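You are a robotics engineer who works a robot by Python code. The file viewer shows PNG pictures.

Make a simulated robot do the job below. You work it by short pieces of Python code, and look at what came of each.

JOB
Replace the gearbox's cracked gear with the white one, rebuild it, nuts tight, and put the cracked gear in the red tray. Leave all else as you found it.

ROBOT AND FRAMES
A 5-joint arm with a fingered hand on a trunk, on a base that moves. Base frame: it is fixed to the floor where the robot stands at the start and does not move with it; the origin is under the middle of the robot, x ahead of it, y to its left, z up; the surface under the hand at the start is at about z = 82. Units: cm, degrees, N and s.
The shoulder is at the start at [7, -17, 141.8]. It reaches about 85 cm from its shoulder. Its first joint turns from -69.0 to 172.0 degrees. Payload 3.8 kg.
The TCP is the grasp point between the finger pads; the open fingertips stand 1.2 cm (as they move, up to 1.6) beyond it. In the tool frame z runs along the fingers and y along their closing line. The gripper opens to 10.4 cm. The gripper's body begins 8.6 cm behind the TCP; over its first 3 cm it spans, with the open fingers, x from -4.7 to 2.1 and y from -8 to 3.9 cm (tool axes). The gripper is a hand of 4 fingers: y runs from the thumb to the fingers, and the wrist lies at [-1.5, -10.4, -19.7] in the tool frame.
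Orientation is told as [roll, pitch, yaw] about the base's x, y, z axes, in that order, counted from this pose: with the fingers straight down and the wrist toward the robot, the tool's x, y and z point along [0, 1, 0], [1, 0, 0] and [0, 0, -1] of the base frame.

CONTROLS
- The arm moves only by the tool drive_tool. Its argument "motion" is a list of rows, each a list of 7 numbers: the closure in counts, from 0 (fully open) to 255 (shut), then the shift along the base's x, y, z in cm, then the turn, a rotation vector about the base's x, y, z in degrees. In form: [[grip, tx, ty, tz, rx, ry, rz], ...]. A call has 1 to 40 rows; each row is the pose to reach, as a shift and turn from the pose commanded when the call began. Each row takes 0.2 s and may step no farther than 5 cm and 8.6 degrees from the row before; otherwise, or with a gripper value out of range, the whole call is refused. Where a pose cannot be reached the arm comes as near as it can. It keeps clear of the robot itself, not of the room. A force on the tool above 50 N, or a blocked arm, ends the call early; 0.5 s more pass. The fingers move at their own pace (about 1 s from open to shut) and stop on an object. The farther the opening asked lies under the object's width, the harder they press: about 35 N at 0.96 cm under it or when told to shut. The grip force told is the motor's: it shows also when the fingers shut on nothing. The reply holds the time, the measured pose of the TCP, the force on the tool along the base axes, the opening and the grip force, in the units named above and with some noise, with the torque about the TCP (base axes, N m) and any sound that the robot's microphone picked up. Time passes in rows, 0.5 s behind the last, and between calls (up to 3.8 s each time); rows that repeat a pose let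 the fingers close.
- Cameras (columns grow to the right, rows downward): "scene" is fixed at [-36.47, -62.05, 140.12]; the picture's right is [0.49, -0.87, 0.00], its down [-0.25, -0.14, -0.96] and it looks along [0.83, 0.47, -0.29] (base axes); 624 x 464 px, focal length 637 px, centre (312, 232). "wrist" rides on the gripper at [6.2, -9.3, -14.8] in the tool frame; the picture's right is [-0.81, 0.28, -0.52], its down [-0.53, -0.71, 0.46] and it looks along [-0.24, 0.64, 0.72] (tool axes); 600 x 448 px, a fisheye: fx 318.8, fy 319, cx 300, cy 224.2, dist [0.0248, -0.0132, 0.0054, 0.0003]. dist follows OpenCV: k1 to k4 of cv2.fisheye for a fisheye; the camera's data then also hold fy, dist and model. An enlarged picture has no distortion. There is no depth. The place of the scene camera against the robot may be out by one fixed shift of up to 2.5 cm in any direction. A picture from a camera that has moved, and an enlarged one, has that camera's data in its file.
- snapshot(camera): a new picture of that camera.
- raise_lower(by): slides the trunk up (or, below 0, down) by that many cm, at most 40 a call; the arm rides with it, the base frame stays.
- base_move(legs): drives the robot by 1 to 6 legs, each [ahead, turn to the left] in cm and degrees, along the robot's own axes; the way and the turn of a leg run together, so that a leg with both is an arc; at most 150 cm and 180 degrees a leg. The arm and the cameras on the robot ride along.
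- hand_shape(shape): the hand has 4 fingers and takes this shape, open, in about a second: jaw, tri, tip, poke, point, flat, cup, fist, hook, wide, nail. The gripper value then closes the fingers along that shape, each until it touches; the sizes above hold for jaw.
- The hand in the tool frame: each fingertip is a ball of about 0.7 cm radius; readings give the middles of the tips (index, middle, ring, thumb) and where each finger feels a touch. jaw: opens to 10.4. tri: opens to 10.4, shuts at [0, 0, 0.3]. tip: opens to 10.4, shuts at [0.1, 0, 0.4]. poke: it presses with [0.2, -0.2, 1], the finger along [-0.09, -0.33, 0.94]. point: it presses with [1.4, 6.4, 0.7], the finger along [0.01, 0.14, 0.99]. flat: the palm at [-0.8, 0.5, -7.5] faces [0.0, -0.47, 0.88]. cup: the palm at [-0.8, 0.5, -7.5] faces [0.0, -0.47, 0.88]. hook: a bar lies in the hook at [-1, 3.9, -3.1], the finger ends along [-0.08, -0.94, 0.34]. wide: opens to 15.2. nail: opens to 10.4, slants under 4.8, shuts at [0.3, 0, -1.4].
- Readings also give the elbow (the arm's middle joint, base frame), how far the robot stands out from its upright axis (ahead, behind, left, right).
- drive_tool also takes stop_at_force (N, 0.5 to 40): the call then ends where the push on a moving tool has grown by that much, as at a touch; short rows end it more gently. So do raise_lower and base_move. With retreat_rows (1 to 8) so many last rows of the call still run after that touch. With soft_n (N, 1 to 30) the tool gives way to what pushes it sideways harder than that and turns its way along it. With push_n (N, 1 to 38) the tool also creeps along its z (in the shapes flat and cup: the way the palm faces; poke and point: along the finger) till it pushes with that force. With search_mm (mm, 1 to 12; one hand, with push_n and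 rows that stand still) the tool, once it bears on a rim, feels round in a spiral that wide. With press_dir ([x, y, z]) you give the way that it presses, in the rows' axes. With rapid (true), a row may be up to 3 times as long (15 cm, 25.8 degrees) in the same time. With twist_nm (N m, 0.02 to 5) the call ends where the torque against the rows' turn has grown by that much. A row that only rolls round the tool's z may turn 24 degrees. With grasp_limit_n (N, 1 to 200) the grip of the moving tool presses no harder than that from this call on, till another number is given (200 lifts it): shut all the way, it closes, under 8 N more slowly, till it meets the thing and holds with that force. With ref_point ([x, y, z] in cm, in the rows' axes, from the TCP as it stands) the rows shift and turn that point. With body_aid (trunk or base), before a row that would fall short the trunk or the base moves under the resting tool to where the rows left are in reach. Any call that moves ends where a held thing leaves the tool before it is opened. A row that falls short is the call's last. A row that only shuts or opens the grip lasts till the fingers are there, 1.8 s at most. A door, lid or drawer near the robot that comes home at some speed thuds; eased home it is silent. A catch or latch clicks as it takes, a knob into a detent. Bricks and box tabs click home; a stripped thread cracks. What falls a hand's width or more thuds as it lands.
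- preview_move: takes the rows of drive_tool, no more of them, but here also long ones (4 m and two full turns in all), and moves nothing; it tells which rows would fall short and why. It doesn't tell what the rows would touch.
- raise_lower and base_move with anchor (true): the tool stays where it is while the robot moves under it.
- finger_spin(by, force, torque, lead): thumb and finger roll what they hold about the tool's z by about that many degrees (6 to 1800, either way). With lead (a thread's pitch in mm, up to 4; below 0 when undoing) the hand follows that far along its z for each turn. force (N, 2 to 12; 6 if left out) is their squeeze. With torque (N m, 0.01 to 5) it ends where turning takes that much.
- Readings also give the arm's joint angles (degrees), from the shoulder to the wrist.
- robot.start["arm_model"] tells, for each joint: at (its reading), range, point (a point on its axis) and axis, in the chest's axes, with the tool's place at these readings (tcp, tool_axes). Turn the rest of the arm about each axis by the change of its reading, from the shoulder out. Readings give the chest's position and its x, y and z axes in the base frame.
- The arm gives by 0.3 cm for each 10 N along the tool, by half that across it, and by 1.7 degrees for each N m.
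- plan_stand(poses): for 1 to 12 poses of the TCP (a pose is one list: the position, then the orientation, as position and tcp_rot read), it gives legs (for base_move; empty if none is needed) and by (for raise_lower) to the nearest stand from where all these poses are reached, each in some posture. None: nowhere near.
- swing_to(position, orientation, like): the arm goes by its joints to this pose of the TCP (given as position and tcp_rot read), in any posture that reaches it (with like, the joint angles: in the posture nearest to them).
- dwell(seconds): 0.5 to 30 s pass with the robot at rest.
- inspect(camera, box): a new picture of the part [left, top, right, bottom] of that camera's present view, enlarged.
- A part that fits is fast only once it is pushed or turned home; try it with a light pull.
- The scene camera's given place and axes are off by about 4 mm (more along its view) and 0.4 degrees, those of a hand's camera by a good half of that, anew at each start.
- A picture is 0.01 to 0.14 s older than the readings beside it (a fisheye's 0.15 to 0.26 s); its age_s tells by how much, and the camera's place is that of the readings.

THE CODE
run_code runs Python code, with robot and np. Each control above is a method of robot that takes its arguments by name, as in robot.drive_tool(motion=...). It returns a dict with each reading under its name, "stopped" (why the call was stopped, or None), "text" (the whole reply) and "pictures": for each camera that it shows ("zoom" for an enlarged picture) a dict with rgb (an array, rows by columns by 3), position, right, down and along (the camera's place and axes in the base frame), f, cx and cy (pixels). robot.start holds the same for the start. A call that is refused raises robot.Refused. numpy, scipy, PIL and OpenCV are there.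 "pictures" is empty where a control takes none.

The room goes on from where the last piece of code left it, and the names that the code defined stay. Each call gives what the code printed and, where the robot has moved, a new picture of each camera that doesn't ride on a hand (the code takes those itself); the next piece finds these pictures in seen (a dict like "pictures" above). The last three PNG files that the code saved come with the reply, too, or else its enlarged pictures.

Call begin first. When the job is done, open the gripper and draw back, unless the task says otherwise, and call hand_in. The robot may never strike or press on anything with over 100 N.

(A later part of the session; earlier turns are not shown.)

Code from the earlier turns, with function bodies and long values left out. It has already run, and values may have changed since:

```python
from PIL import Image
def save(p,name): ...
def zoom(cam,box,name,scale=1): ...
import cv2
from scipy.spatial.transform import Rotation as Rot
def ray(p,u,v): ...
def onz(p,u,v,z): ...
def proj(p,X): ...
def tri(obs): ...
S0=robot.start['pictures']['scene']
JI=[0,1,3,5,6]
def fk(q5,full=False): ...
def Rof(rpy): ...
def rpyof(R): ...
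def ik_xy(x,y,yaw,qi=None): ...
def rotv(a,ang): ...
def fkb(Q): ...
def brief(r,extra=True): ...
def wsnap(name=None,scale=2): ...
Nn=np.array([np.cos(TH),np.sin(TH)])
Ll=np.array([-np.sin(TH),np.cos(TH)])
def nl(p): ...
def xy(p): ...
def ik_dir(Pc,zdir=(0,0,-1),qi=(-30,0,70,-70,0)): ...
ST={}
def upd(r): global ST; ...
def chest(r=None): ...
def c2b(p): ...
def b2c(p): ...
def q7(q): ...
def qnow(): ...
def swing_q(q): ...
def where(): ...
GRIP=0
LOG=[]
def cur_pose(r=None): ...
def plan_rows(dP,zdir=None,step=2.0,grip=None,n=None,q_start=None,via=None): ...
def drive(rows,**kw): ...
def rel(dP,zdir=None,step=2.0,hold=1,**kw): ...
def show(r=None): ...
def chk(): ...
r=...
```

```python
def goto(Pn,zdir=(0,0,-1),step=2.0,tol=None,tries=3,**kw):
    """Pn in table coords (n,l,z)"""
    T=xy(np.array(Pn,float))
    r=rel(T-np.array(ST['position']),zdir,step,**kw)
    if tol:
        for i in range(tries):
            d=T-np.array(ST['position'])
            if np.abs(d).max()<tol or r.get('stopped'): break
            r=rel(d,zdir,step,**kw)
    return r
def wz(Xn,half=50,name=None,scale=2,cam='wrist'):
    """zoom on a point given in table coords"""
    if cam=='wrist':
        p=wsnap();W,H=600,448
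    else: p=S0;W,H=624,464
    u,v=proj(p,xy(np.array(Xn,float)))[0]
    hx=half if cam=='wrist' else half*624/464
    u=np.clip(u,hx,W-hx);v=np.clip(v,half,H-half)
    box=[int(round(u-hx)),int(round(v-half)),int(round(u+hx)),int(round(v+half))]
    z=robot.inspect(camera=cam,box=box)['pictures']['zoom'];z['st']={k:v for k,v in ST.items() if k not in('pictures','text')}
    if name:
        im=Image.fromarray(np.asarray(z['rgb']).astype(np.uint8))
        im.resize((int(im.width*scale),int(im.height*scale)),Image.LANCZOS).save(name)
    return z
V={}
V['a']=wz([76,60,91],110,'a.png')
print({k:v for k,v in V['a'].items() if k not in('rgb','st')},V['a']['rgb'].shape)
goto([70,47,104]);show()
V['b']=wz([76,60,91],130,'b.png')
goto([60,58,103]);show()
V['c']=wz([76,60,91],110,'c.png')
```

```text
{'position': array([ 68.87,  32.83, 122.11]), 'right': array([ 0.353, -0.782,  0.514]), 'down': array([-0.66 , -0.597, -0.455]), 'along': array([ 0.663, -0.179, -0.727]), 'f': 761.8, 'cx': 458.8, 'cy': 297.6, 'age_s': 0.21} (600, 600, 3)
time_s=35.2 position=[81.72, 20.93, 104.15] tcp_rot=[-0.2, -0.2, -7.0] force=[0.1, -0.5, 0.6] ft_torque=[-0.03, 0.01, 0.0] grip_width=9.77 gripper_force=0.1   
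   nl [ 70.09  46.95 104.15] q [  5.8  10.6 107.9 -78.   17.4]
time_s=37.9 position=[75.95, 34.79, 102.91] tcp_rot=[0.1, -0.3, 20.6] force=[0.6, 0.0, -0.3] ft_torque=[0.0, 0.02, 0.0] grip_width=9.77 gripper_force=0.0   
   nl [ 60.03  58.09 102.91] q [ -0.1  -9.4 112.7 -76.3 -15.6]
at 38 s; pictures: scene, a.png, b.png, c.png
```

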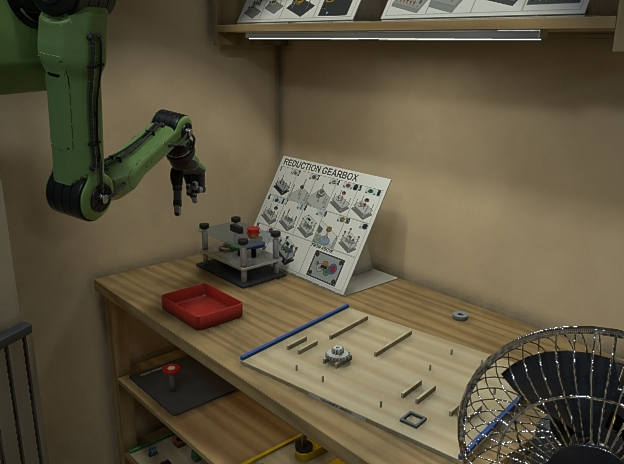

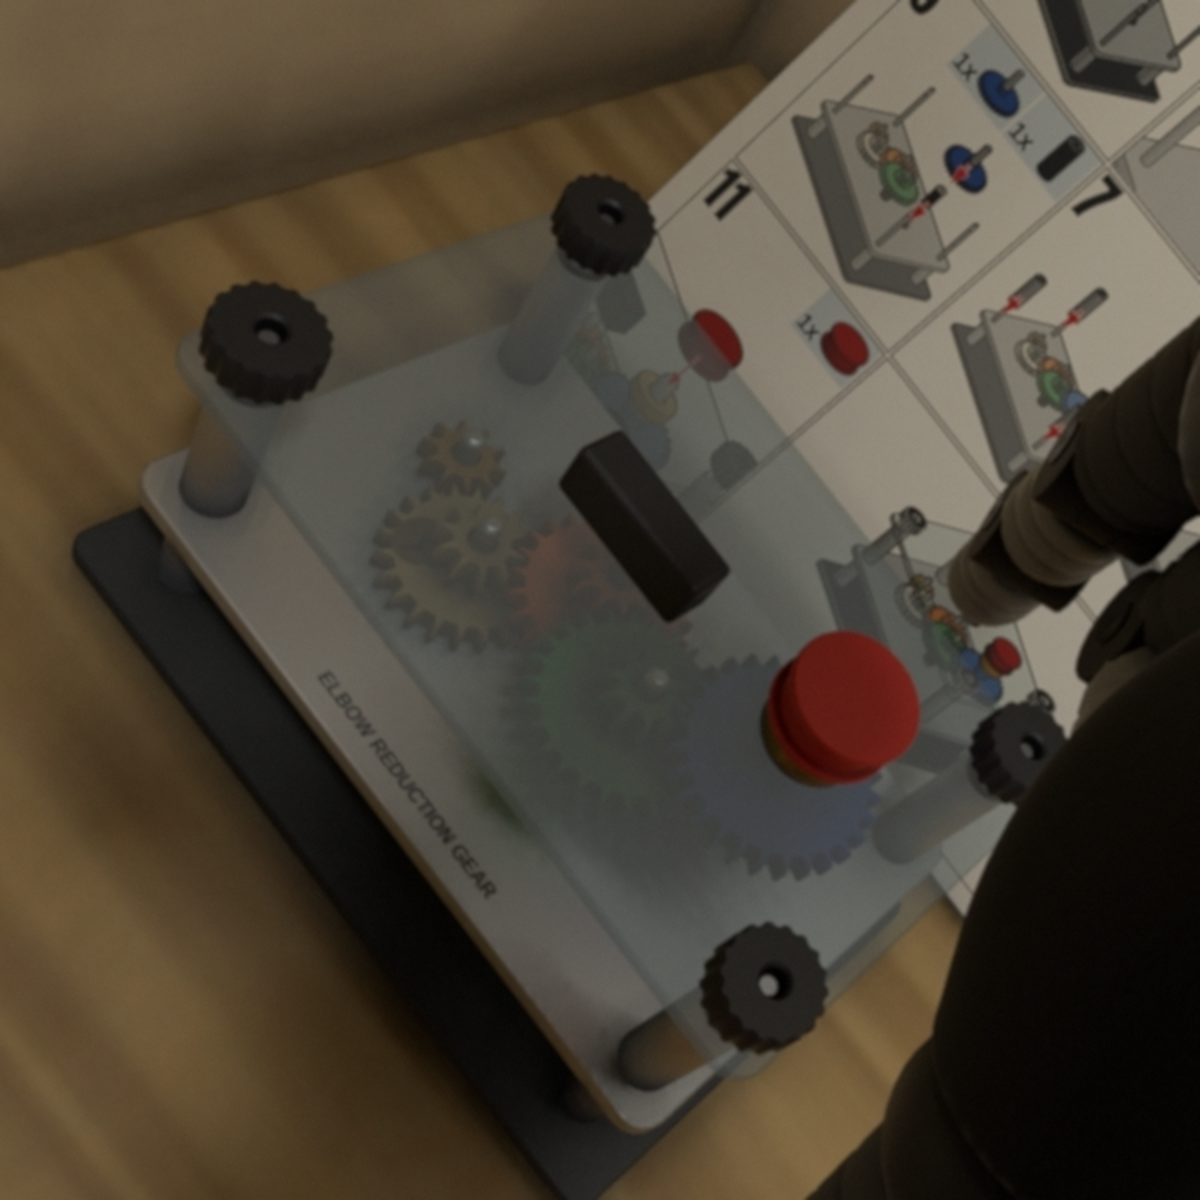

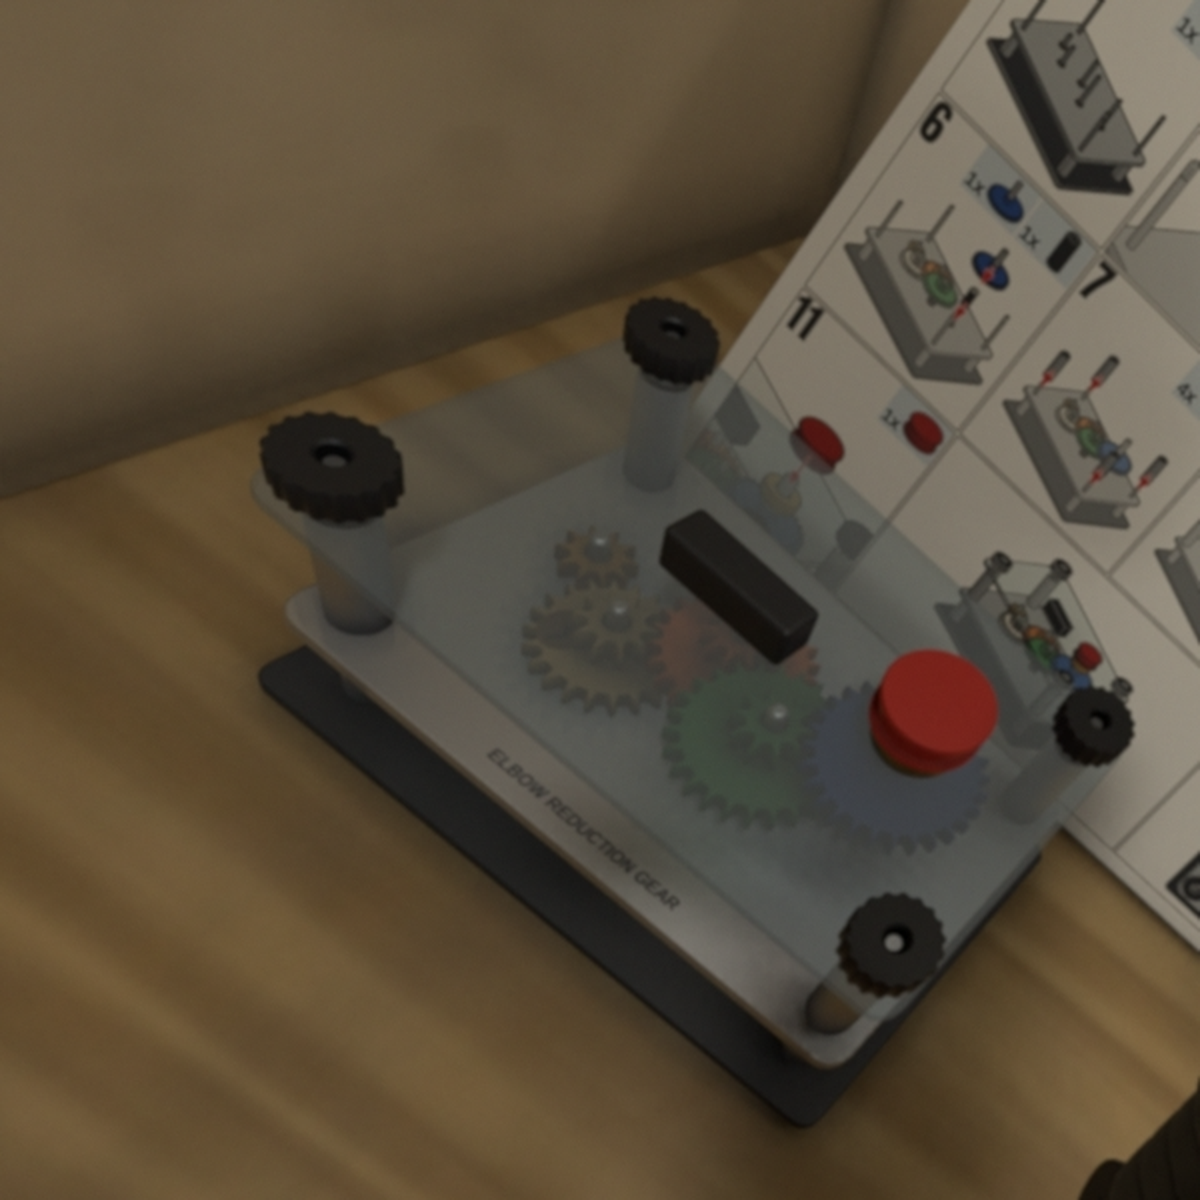

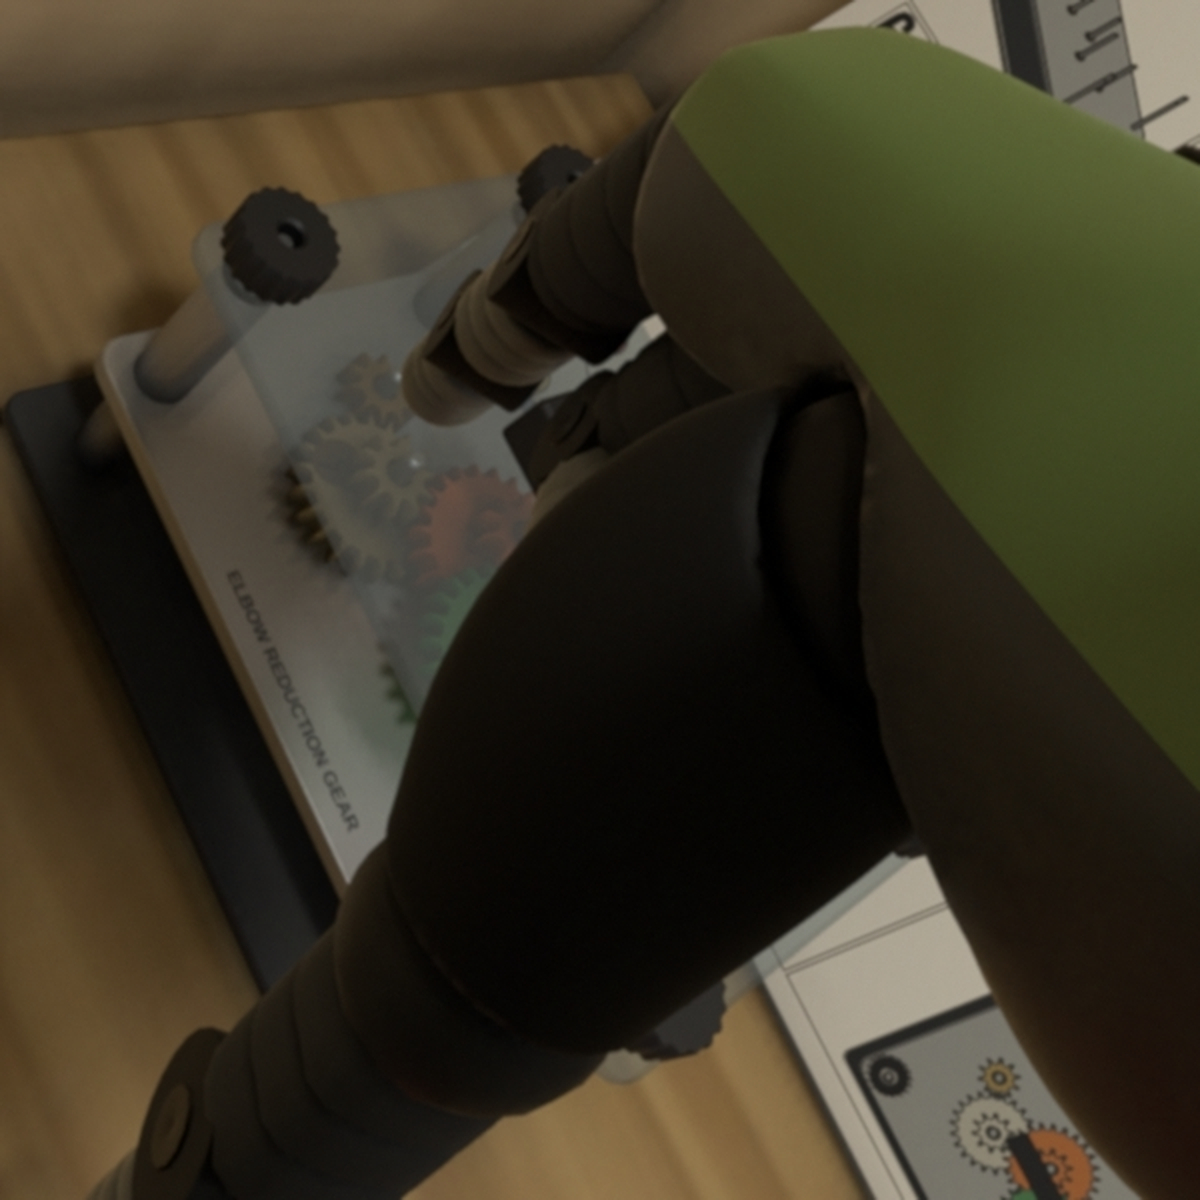

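```python
def grip(g,n=1,**kw):
    global GRIP
    GRIP=g
    return drive([[float(g),0,0,0,0,0,0]]*n,**kw)
def tz(Xt,half=50,name=None,scale=2):
    """zoom on a point in tool coords"""
    P,R=cur_pose();return wz(nl(P+R@np.array(Xt,float)),half,name,scale)
goto([62,50,106]);show()
TAB=[]
for g in [60,100,130,150,170,190,210,230]:
    r=grip(g,3);TAB.append((g,r['grip_width']));print(g,r['grip_width'],r['fingertips'])
    if g==150: tz([0,0,0],90,'a.png')
    if g==190: tz([0,0,0],90,'b.png');wz(nl(ST['position']),39,'c.png',cam='scene')
```

```text
time_s=41.7 position=[75.13, 26.59, 105.95] tcp_rot=[0.1, 0.3, 4.4] force=[-0.1, -0.2, 0.3] ft_torque=[0.02, -0.01, 0.01] grip_width=9.77 gripper_force=0.1   
   nl [ 61.99  50.09 105.95] q [ -1.9   2.6 122.1 -83.6   4.7]
60 8.13 [[-0.04, 4.68, 0.32], [-0.9, -0.34, -4.68], [-2.52, -0.73, -5.5], [0.01, -4.84, 0.33]]
100 6.5 [[0.04, 3.78, 0.42], [-0.9, -0.34, -4.68], [-2.52, -0.73, -5.5], [0.02, -3.85, 0.32]]
130 5.06 [[0.0, 3.17, 0.47], [-0.9, -0.34, -4.68], [-2.49, -0.67, -5.6], [-0.07, -3.32, 0.25]]
150 3.97 [[0.02, 2.84, 0.44], [-0.9, -0.34, -4.68], [-2.49, -0.64, -5.42], [-0.05, -2.92, 0.38]]
170 3.11 [[-0.02, 2.4, 0.32], [-0.9, -0.34, -4.68], [-2.49, -0.64, -5.42], [-0.02, -2.51, 0.24]]
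190 2.59 [[-0.02, 1.92, 0.43], [-0.9, -0.34, -4.68], [-2.49, -0.64, -5.42], [0.02, -2.08, 0.28]]
210 1.65 [[0.1, 1.58, 0.4], [-0.88, -0.32, -4.65], [-2.49, -0.64, -5.42], [-0.04, -1.67, 0.22]]
230 0.87 [[0.08, 1.31, 0.41], [-0.86, -0.32, -4.62], [-2.52, -0.69, -5.6], [-0.04, -1.32, 0.32]]
at 53 s; pictures: scene, a.png, b.png, c.png
```

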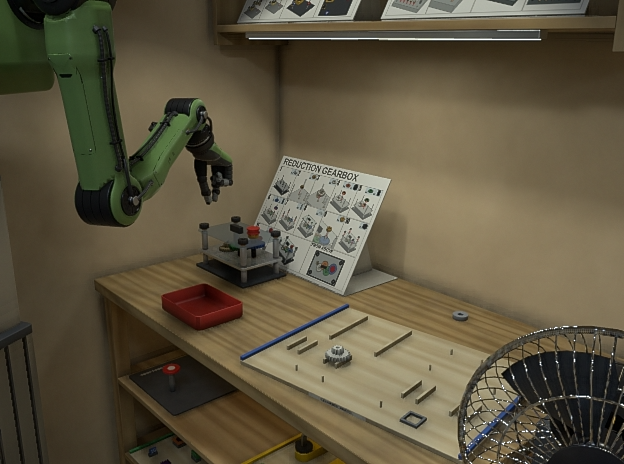

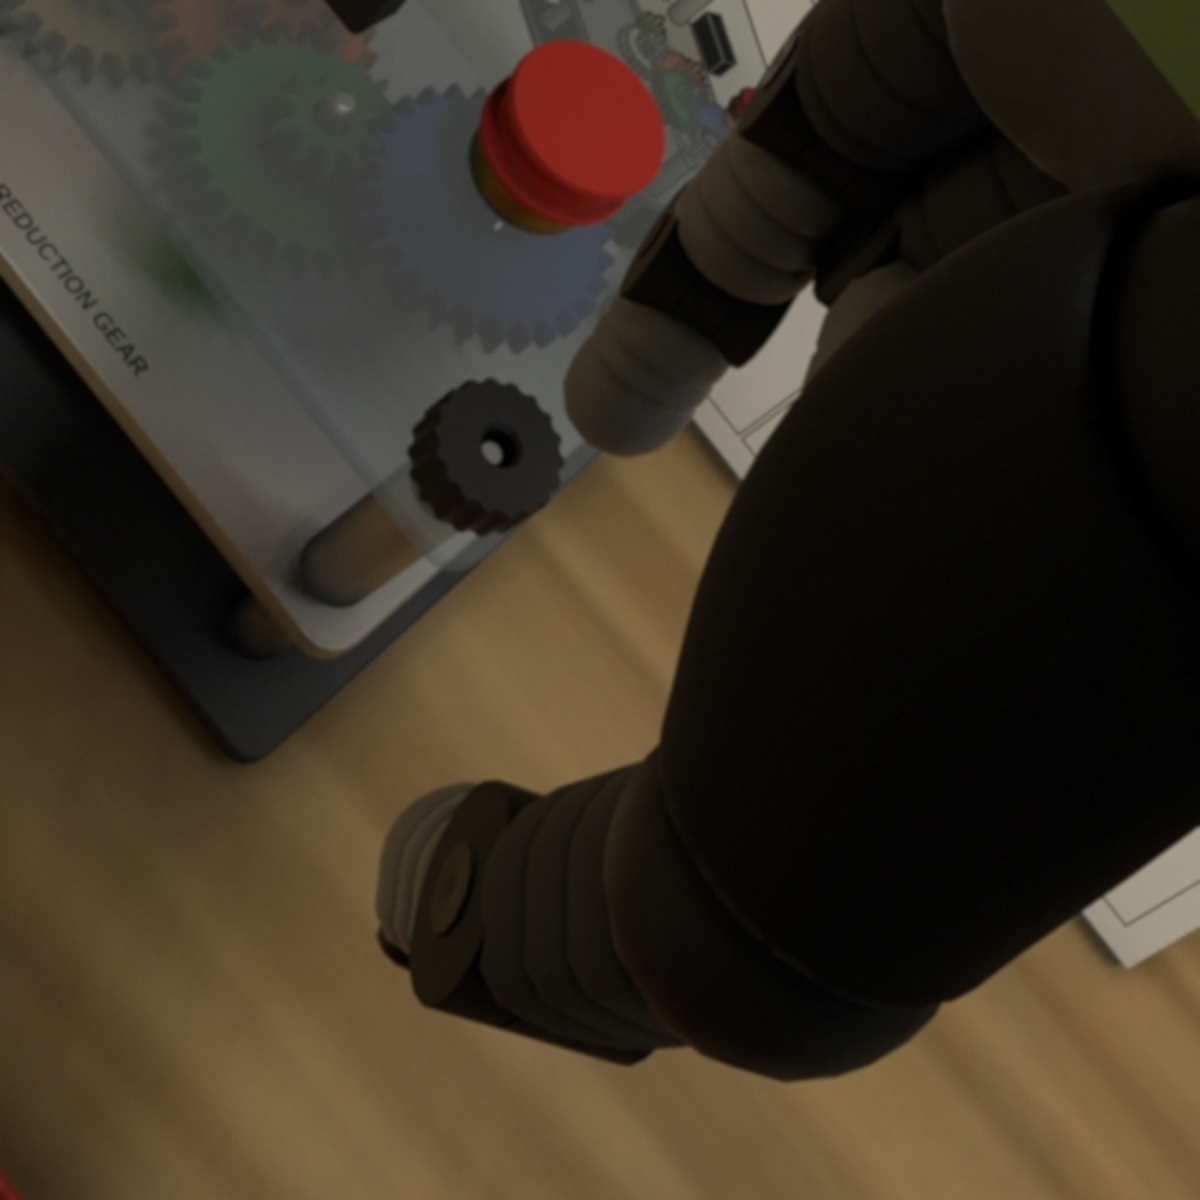

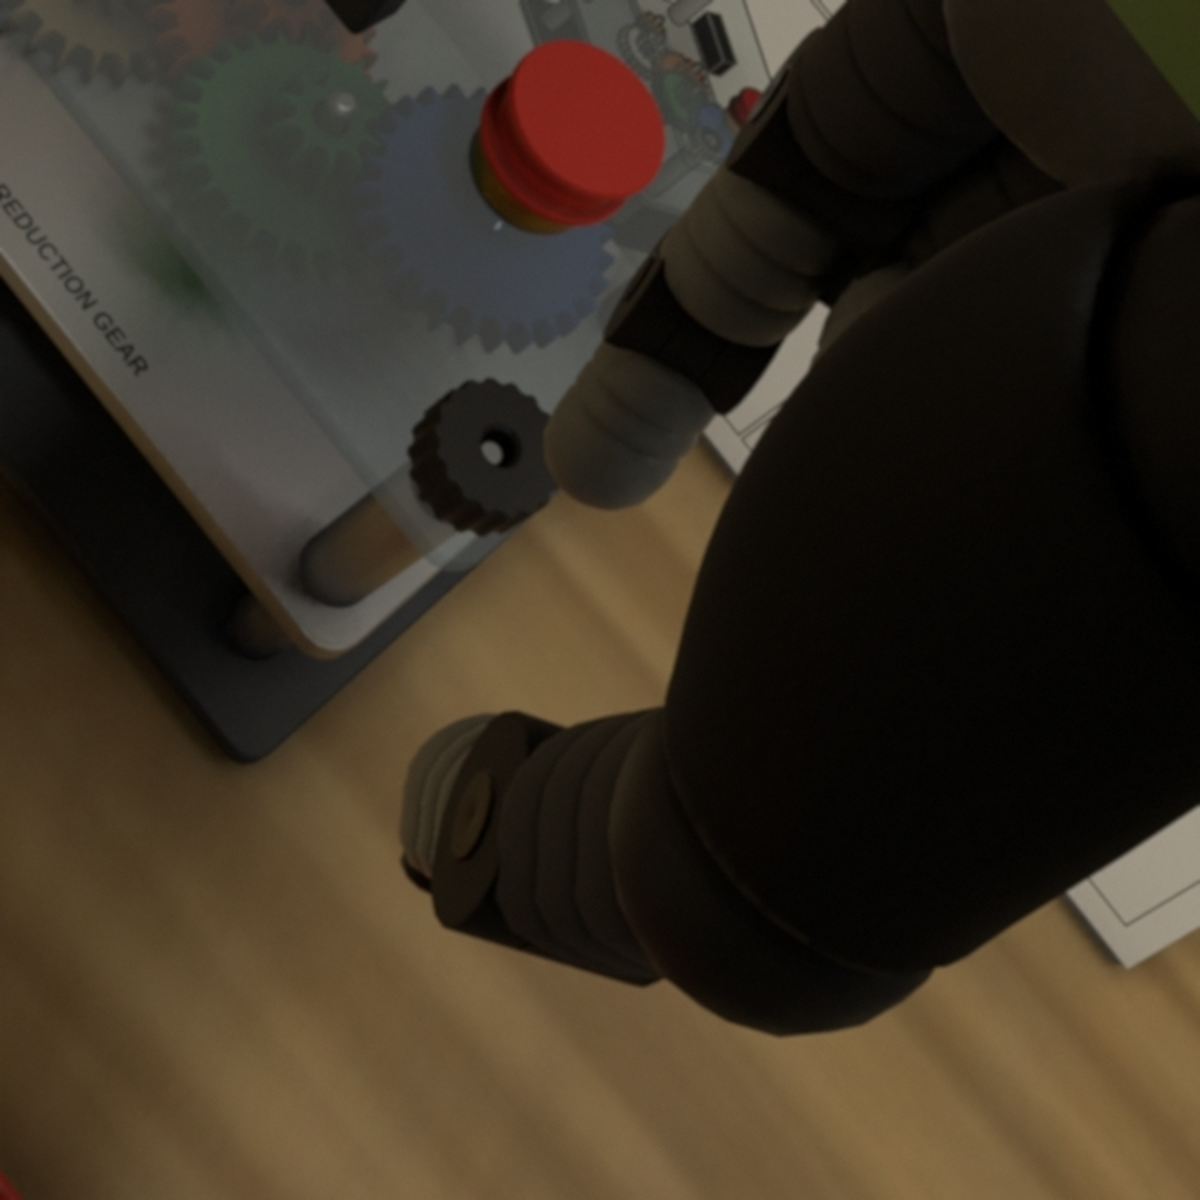

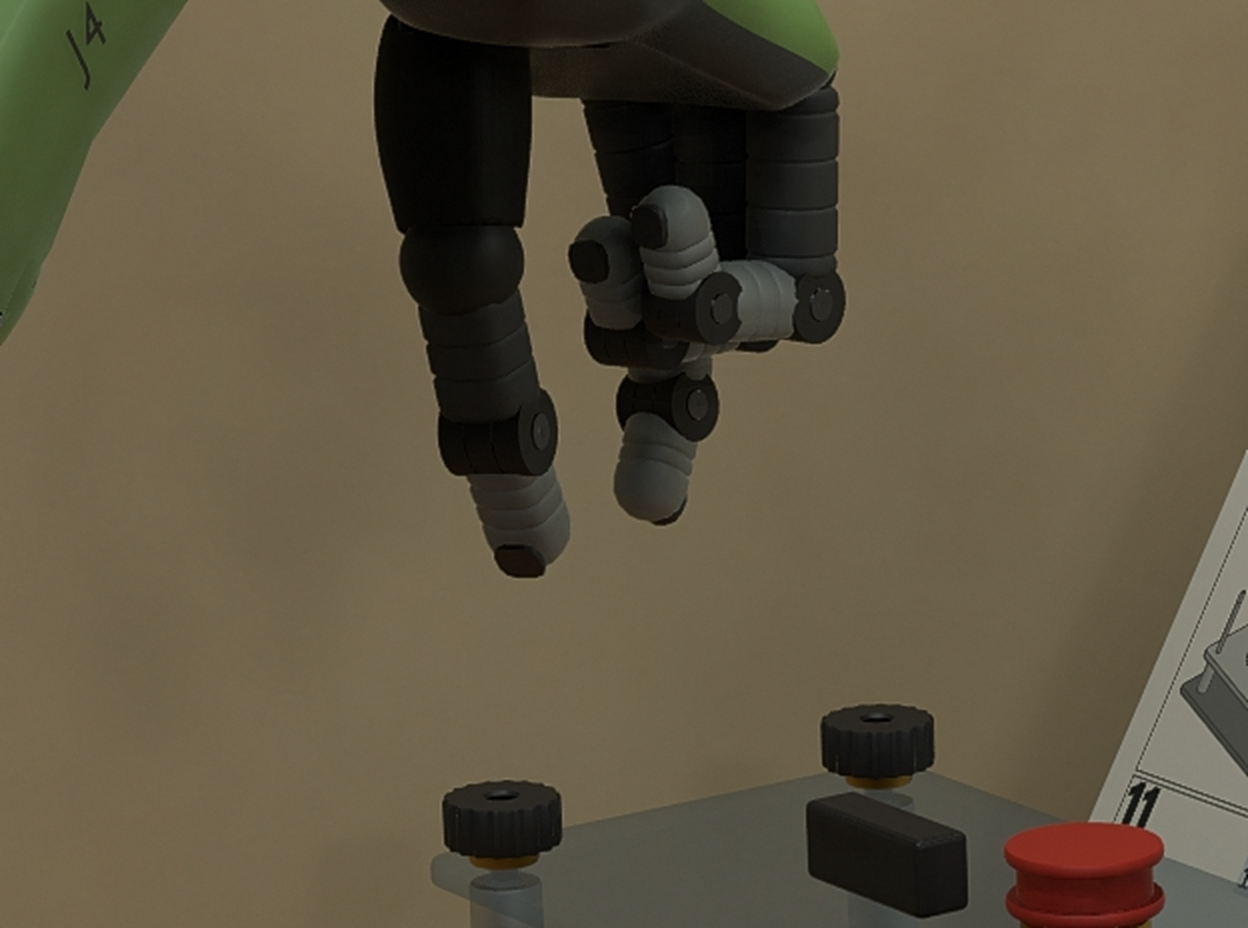

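```python
V['d']=wz([76,60,91],110,'a.png')
F={'FL':[('a',270,329),('b',333,455),('c',291,234),],
   'BL':[('a',611,211),('b',673,328)],
   'FR':[('a',772,983),('b',897,938)],
   'BR':[('a',1034,746),('b',1100,719)],
   'knob':[('a',851,698),('b',938,702)],
   'h1':[('a',590,446),('b',665,527)],
   'h2':[('a',620,432),('b',701,509)],
   'h3':[('a',728,567),('b',817,611)],
   'pinG':[('a',657,680),('b',779,712)],
   'pinW':[('a',490,528),('b',620,610),('c',415,462)],
   'pinP':[('a',474,443),('b',600,544),('c',398,378)],
   'E':[('a',323,675),('b',493,753),('c',233,576)]}
for k,o in F.items():
    X,e=tri([(V[v],u/2,w/2) for v,u,w in o]);print(k,nl(X).round(2),e)
SZ=wz([76,60,89],39,'b.png',cam='scene')
print({k:v for k,v in SZ.items() if k not in('rgb','st')})
```

```text
FL [70.82 68.86 93.45] [np.float64(0.029), np.float64(0.025), np.float64(0.015)]
BL [80.8  68.8  93.64] [np.float64(0.029), np.float64(0.029)]
FR [71.08 51.05 92.91] [np.float64(0.056), np.float64(0.056)]
BR [80.74 51.08 93.68] [np.float64(0.029), np.float64(0.029)]
knob [76.86 54.87 93.88] [np.float64(0.045), np.float64(0.045)]
h1 [74.78 62.97 94.59] [np.float64(0.014), np.float64(0.014)]
h2 [76.38 63.26 93.85] [np.float64(0.06), np.float64(0.06)]
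h3 [76.61 59.16 93.59] [np.float64(0.043), np.float64(0.043)]
pinG [74.87 58.18 90.87] [np.float64(0.053), np.float64(0.053)]
pinW [74.83 63.96 89.23] [np.float64(0.057), np.float64(0.046), np.float64(0.016)]
pinP [76.66 66.6  88.19] [np.float64(0.024), np.float64(0.02), np.float64(0.006)]
E [70.22 63.37 86.43] [np.float64(0.035), np.float64(0.057), np.float64(0.048)]
{'position': array([-36.47, -62.05, 140.12]), 'right': array([ 0.493, -0.87 ,  0.   ]), 'down': array([-0.253, -0.143, -0.957]), 'along': array([ 0.833,  0.472, -0.29 ]), 'f': 3788.1, 'cx': 725.0, 'cy': 160.7, 'age_s': 0.029}
at 53 s; pictures: a.png, b.png
```

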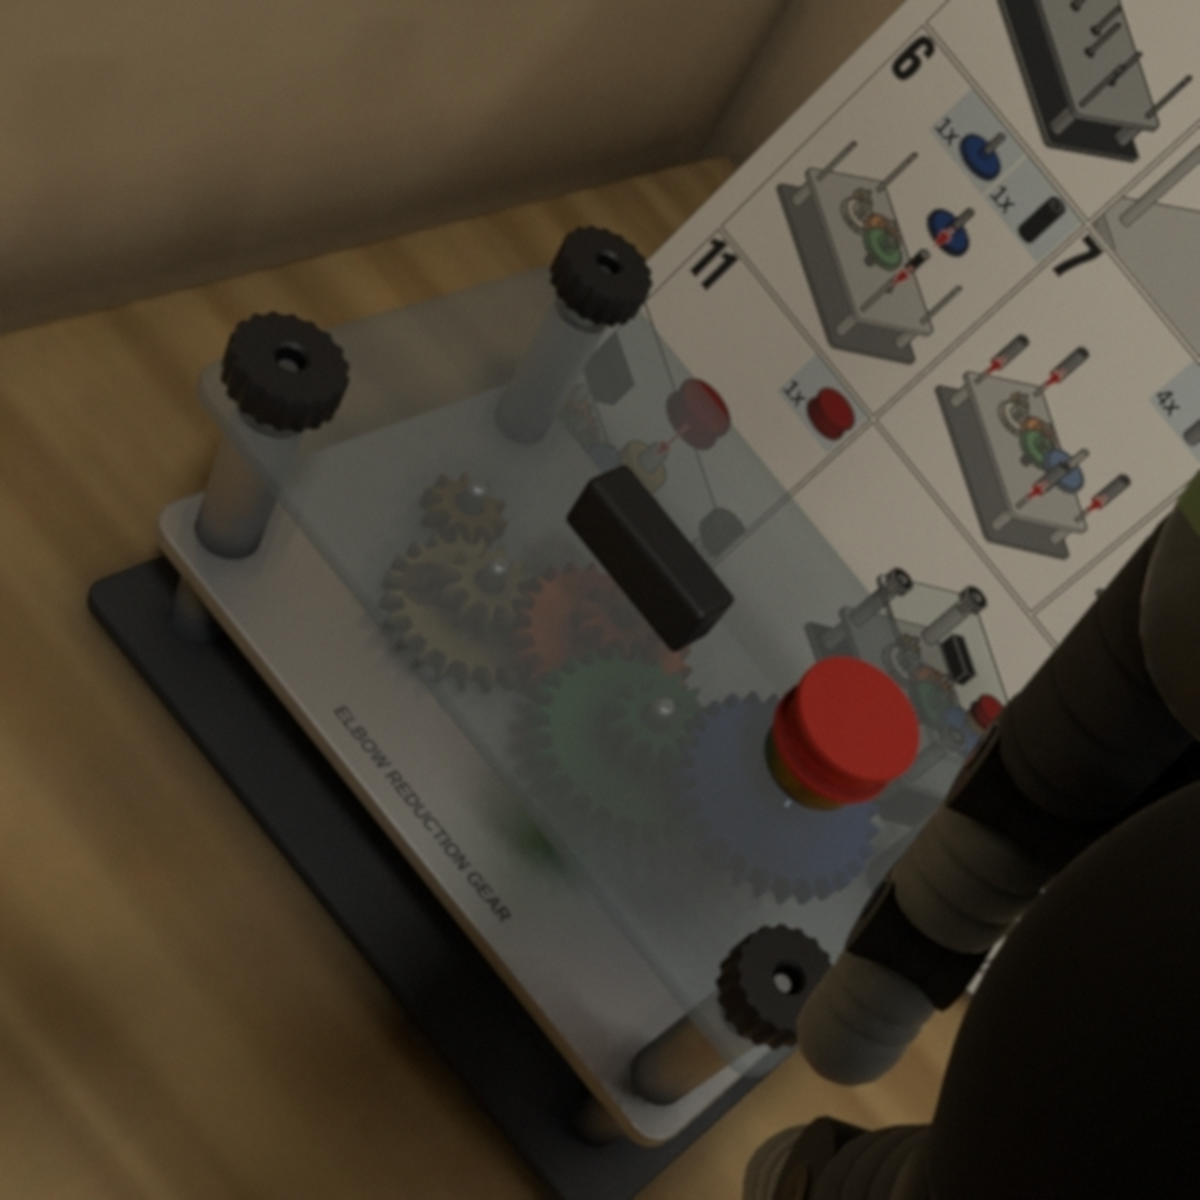

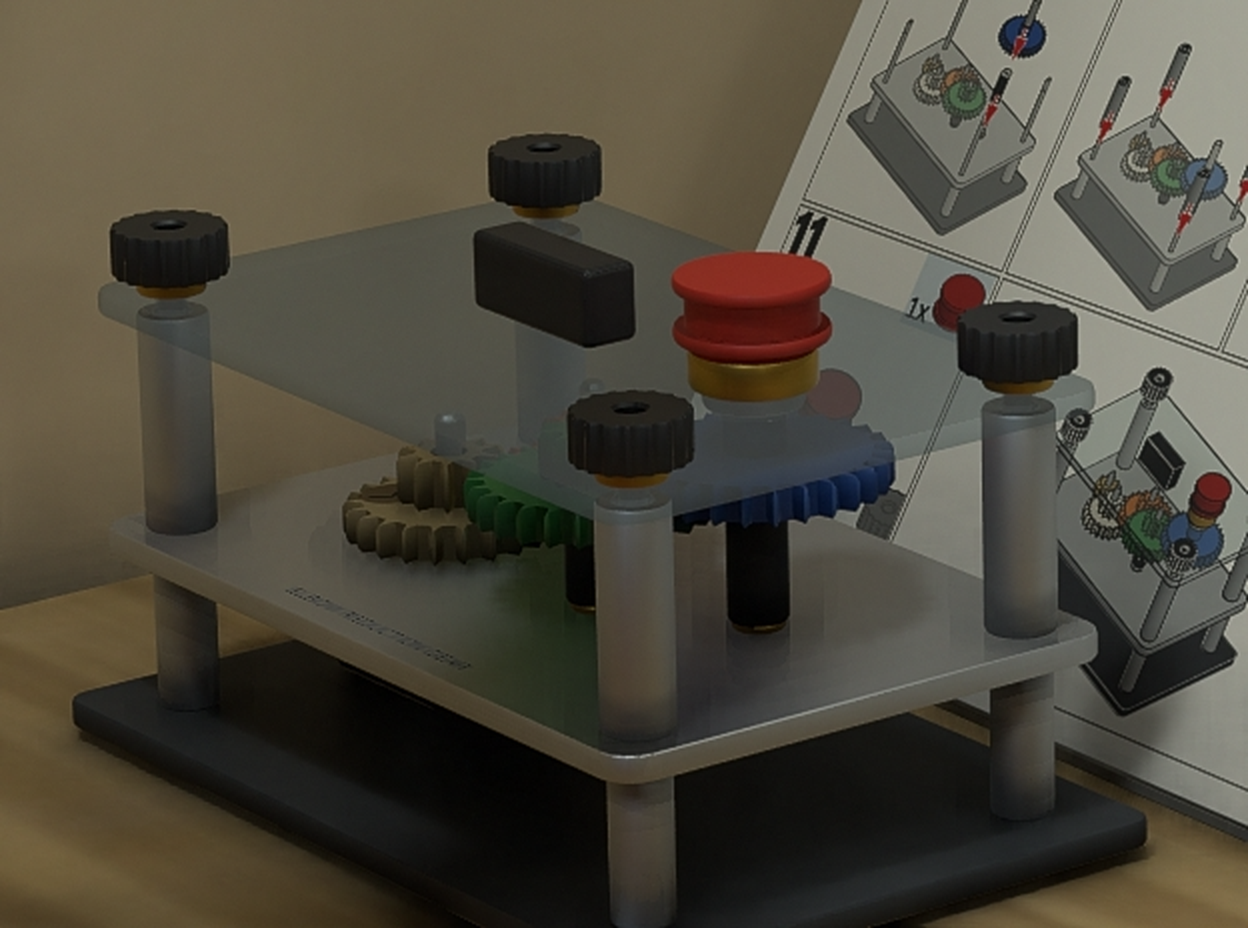

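```python
def zd(tn,tl):
    return xy(np.array([np.tan(np.radians(tn)),np.tan(np.radians(tl)),-1.]))/np.linalg.norm([np.tan(np.radians(tn)),np.tan(np.radians(tl)),1])
grip(190,2)
poses=[([72,42,104],(0,0)),([74,50,101],(0,0)),([77,54,104],(-18,0)),([70,50,103],(-22,-10)),([66,47,101],(18,8)),([62,44,99],(0,16)),([72,46,102],(0,-15)),([66,53,100],(0,0)),([64,38,102],(0,0)),([68,49,112],(0,0))]
for i,(P,t) in enumerate(poses):
    try:
        r=goto(P,zd(*t),hold=2)
    except RuntimeError as ex:
        print(i,ex);continue
    r=upd(robot.dwell(seconds=0.6));show()
    V['v%d'%i]=wz([77,59,91],135)
ks=[k for k in V if k[0]=='v']
ims=[np.asarray(V[k]['rgb']).astype(np.uint8) for k in ks]
while len(ims)<12: ims.append(ims[0]*0)
Image.fromarray(np.vstack([np.hstack(ims[i*4:i*4+4]) for i in range(3)])).resize((1600,1200)).save('a.png')
```

```text
time_s=56.4 position=[81.93, 15.64, 104.02] tcp_rot=[0.1, 0.2, -18.1] force=[0.4, -0.1, 0.8] ft_torque=[0.01, -0.02, -0.05] grip_width=2.41 gripper_force=0.0   {'mean force': [0.18, 0.08, 0.17]}
   nl [ 72.05  42.03 104.02] q [  5.4  17.4 106.8 -79.4  29.7]
time_s=58.5 position=[86.43, 22.42, 101.04] tcp_rot=[-0.1, 0.1, -4.1] force=[-0.2, -0.6, 0.5] ft_torque=[-0.02, 0.02, 0.02] grip_width=2.41 gripper_force=0.1   {'mean force': [-0.18, -0.11, -0.22]}
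   nl [ 74.03  49.92 101.04] q [ 12.6   8.   93.2 -69.8  12.9]
time_s=60.6 position=[90.68, 25.25, 104.02] tcp_rot=[2.1, 17.6, -12.5] force=[0.3, -0.5, 1.2] ft_torque=[-0.04, 0.0, -0.01] grip_width=2.41 gripper_force=0.1   {'mean force': [0.04, -0.08, -0.1]}
   nl [ 77.1   54.   104.02] q [ 32.6   5.3  72.8 -86.5  19.4]
time_s=62.6 position=[82.55, 23.94, 102.91] tcp_rot=[-3.3, 23.4, -4.8] force=[0.3, 0.0, -0.6] ft_torque=[0.03, 0.0, 0.0] grip_width=2.41 gripper_force=0.0   {'mean force': [-0.15, -0.25, -0.18]}
   nl [ 69.87  50.06 102.91] q [ 22.9   5.6  87.6 -97.7   9.5]
time_s=65.6 position=[77.8, 22.29, 101.1] tcp_rot=[0.0, -19.2, 3.5] force=[-0.7, 0.1, 0.0] ft_torque=[-0.03, -0.01, 0.0] grip_width=2.41 gripper_force=0.0   {'mean force': [0.0, 0.06, 0.25]}
   nl [ 65.94  46.92 101.1 ] q [-12.9  10.7 112.1 -43.4  12.5]
time_s=68.7 position=[73.11, 20.79, 99.0] tcp_rot=[16.1, 2.1, -26.6] force=[-0.1, -0.1, -0.4] ft_torque=[0.02, 0.0, 0.01] grip_width=2.41 gripper_force=0.0   {'mean force': [0.08, 0.19, -0.24]}
   nl [62.02 43.95 99.  ] q [-13.5  13.  115.3 -65.2  47.6]
time_s=71.8 position=[83.16, 19.44, 101.98] tcp_rot=[-13.2, 7.6, 10.5] force=[-0.1, -0.7, -0.4] ft_torque=[0.01, -0.01, 0.01] grip_width=2.41 gripper_force=0.0   {'mean force': [-0.23, -0.21, -0.29]}
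   nl [ 71.94  46.02 101.98] q [ 11.6   9.7  98.2 -79.5  -7. ]
time_s=74.2 position=[80.08, 28.0, 100.08] tcp_rot=[0.0, 0.2, 6.6] force=[-0.8, 0.7, 0.5] ft_torque=[-0.02, -0.02, 0.01] grip_width=2.41 gripper_force=0.0   {'mean force': [-0.02, 0.04, 0.09]}
   nl [ 66.19  53.07 100.08] q [  3.2   1.  103.8 -70.2   1.7]
time_s=77.1 position=[72.79, 14.51, 101.75] tcp_rot=[0.2, -0.1, -18.5] force=[0.4, -0.2, -0.1] ft_torque=[0.02, 0.01, 0.0] grip_width=2.41 gripper_force=0.1   {'mean force': [-0.19, 0.23, -0.05]}
   nl [ 63.8   37.92 101.75] q [-11.8  21.7 119.5 -75.7  37.2]
time_s=80.0 position=[80.41, 23.47, 112.13] tcp_rot=[0.0, 0.0, -4.0] force=[0.2, 0.0, 0.3] ft_torque=[0.01, -0.02, 0.0] grip_width=2.41 gripper_force=0.0   {'mean force': [0.05, -0.02, -0.26]}
   nl [ 68.01  48.91 112.13] q [ 10.9   7.9 120.  -94.9  13. ]
at 80 s; pictures: scene, a.png
```

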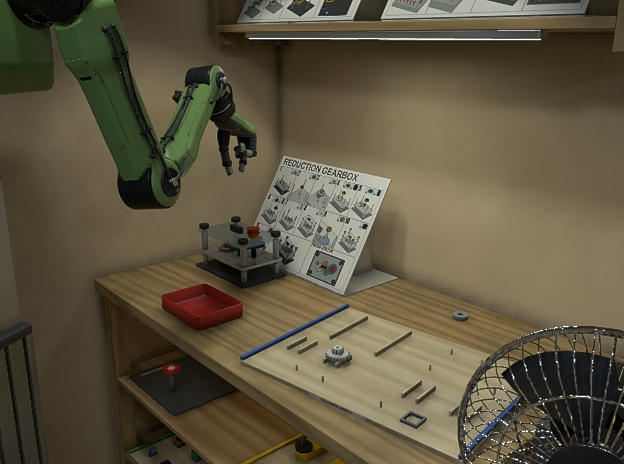

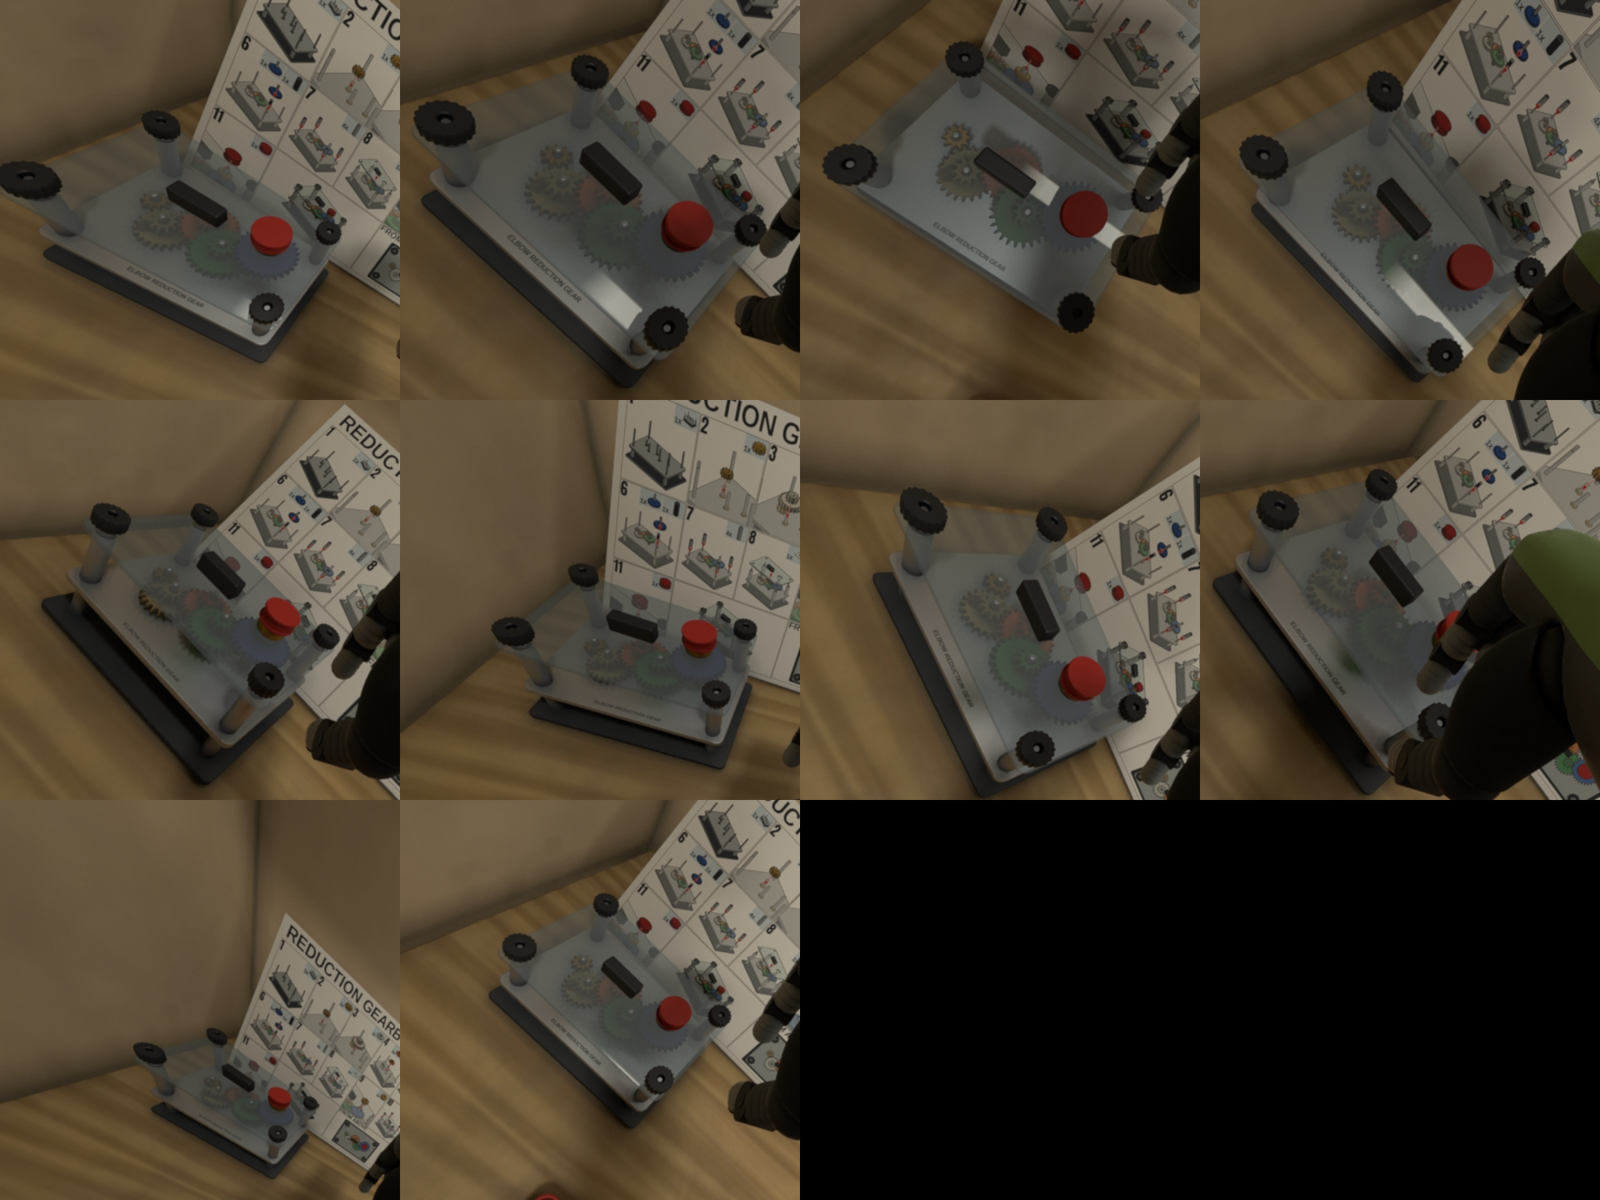

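```python
def gray(p): return cv2.cvtColor(np.asarray(p['rgb']).astype(np.uint8),cv2.COLOR_RGB2GRAY)
keys=[k for k in V]
sift=cv2.SIFT_create(contrastThreshold=0.01)
KP={k:sift.detectAndCompute(gray(V[k]),None) for k in keys}
pts=[]
bf=cv2.BFMatcher()
for a,b in [('a','b'),('v0','v3'),('v4','v5'),('v1','v3'),('v4','v7'),('v0','v5'),('v6','v4')]:
    for m,n in bf.knnMatch(KP[a][1],KP[b][1],k=2):
        if m.distance<0.7*n.distance:
            X,e=tri([(V[a],*KP[a][0][m.queryIdx].pt),(V[b],*KP[b][0][m.trainIdx].pt)])
            if max(e)<0.15: pts.append(nl(X))
pts=np.array(pts);m=(pts[:,0]>84)&(pts[:,0]<105)&(pts[:,2]>82)&(pts[:,2]<110);P=pts[m]
for it in range(5):
    co=np.linalg.lstsq(np.c_[np.ones(len(P)),P[:,1]-55,P[:,2]-90],P[:,0],rcond=None)[0]
    res=P[:,0]-np.c_[np.ones(len(P)),P[:,1]-55,P[:,2]-90]@co;P=P[np.abs(res)<max(0.3,2*res.std())]
print(len(pts),len(P),co,res.std(),P.min(0),P.max(0))
def xyv(A):
    A=np.asarray(A,float);return np.c_[A[:,0:1]*Nn+A[:,1:2]*Ll,A[:,2]]
def warp(p,O,U,Wv,size,res):
    """sample picture on plane: table coords O + i*res*U + j*res*Wv (centre at O)"""
    w,h=(size,size) if np.isscalar(size) else size
    ii,jj=np.meshgrid(np.arange(w)-(w-1)/2,np.arange(h)-(h-1)/2)
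    X=np.array(O,float)+res*(ii.reshape(-1,1)*np.array(U,float)+jj.reshape(-1,1)*np.array(Wv,float))
    uv=(proj(p,xyv(X))-0.5).reshape(h,w,2).astype(np.float32)
    return cv2.remap(np.asarray(p['rgb']).astype(np.uint8),uv[...,0],uv[...,1],cv2.INTER_CUBIC)
SU=np.array([-co[1],-1,0]);SU/=np.linalg.norm(SU);SV=np.array([-co[2],0,-1]);SV-=SU*(SV@SU);SV/=np.linalg.norm(SV)
SO=np.array([co[0]+co[2]*5,55,95])
Image.fromarray(np.vstack([np.hstack([warp(V[k],SO,SU,SV,(640,480),0.07) for k in kk]) for kk in (['v0','v4'],['v5','v8'])])).save('a.png')
T=[]
for k in keys:
    T.append(np.vstack([warp(V[k],c,[0,-1,0],[-1,0,0],100,0.035) for c in ([70.85,68.85,93.5],[80.8,68.8,93.5],[70.85,51.05,93.5],[80.8,51.05,93.5],[76.8,54.9,94.2])]))
Image.fromarray(np.clip(np.hstack(T)*2.,0,255).astype(np.uint8)).save('b.png')
```

```text
1581 1231 [89.256  0.022  0.574] 0.4270675942038971 [84.839 43.749 82.478] [ 99.241  71.608 106.64 ]
at 80 s; pictures: a.png, b.png
```

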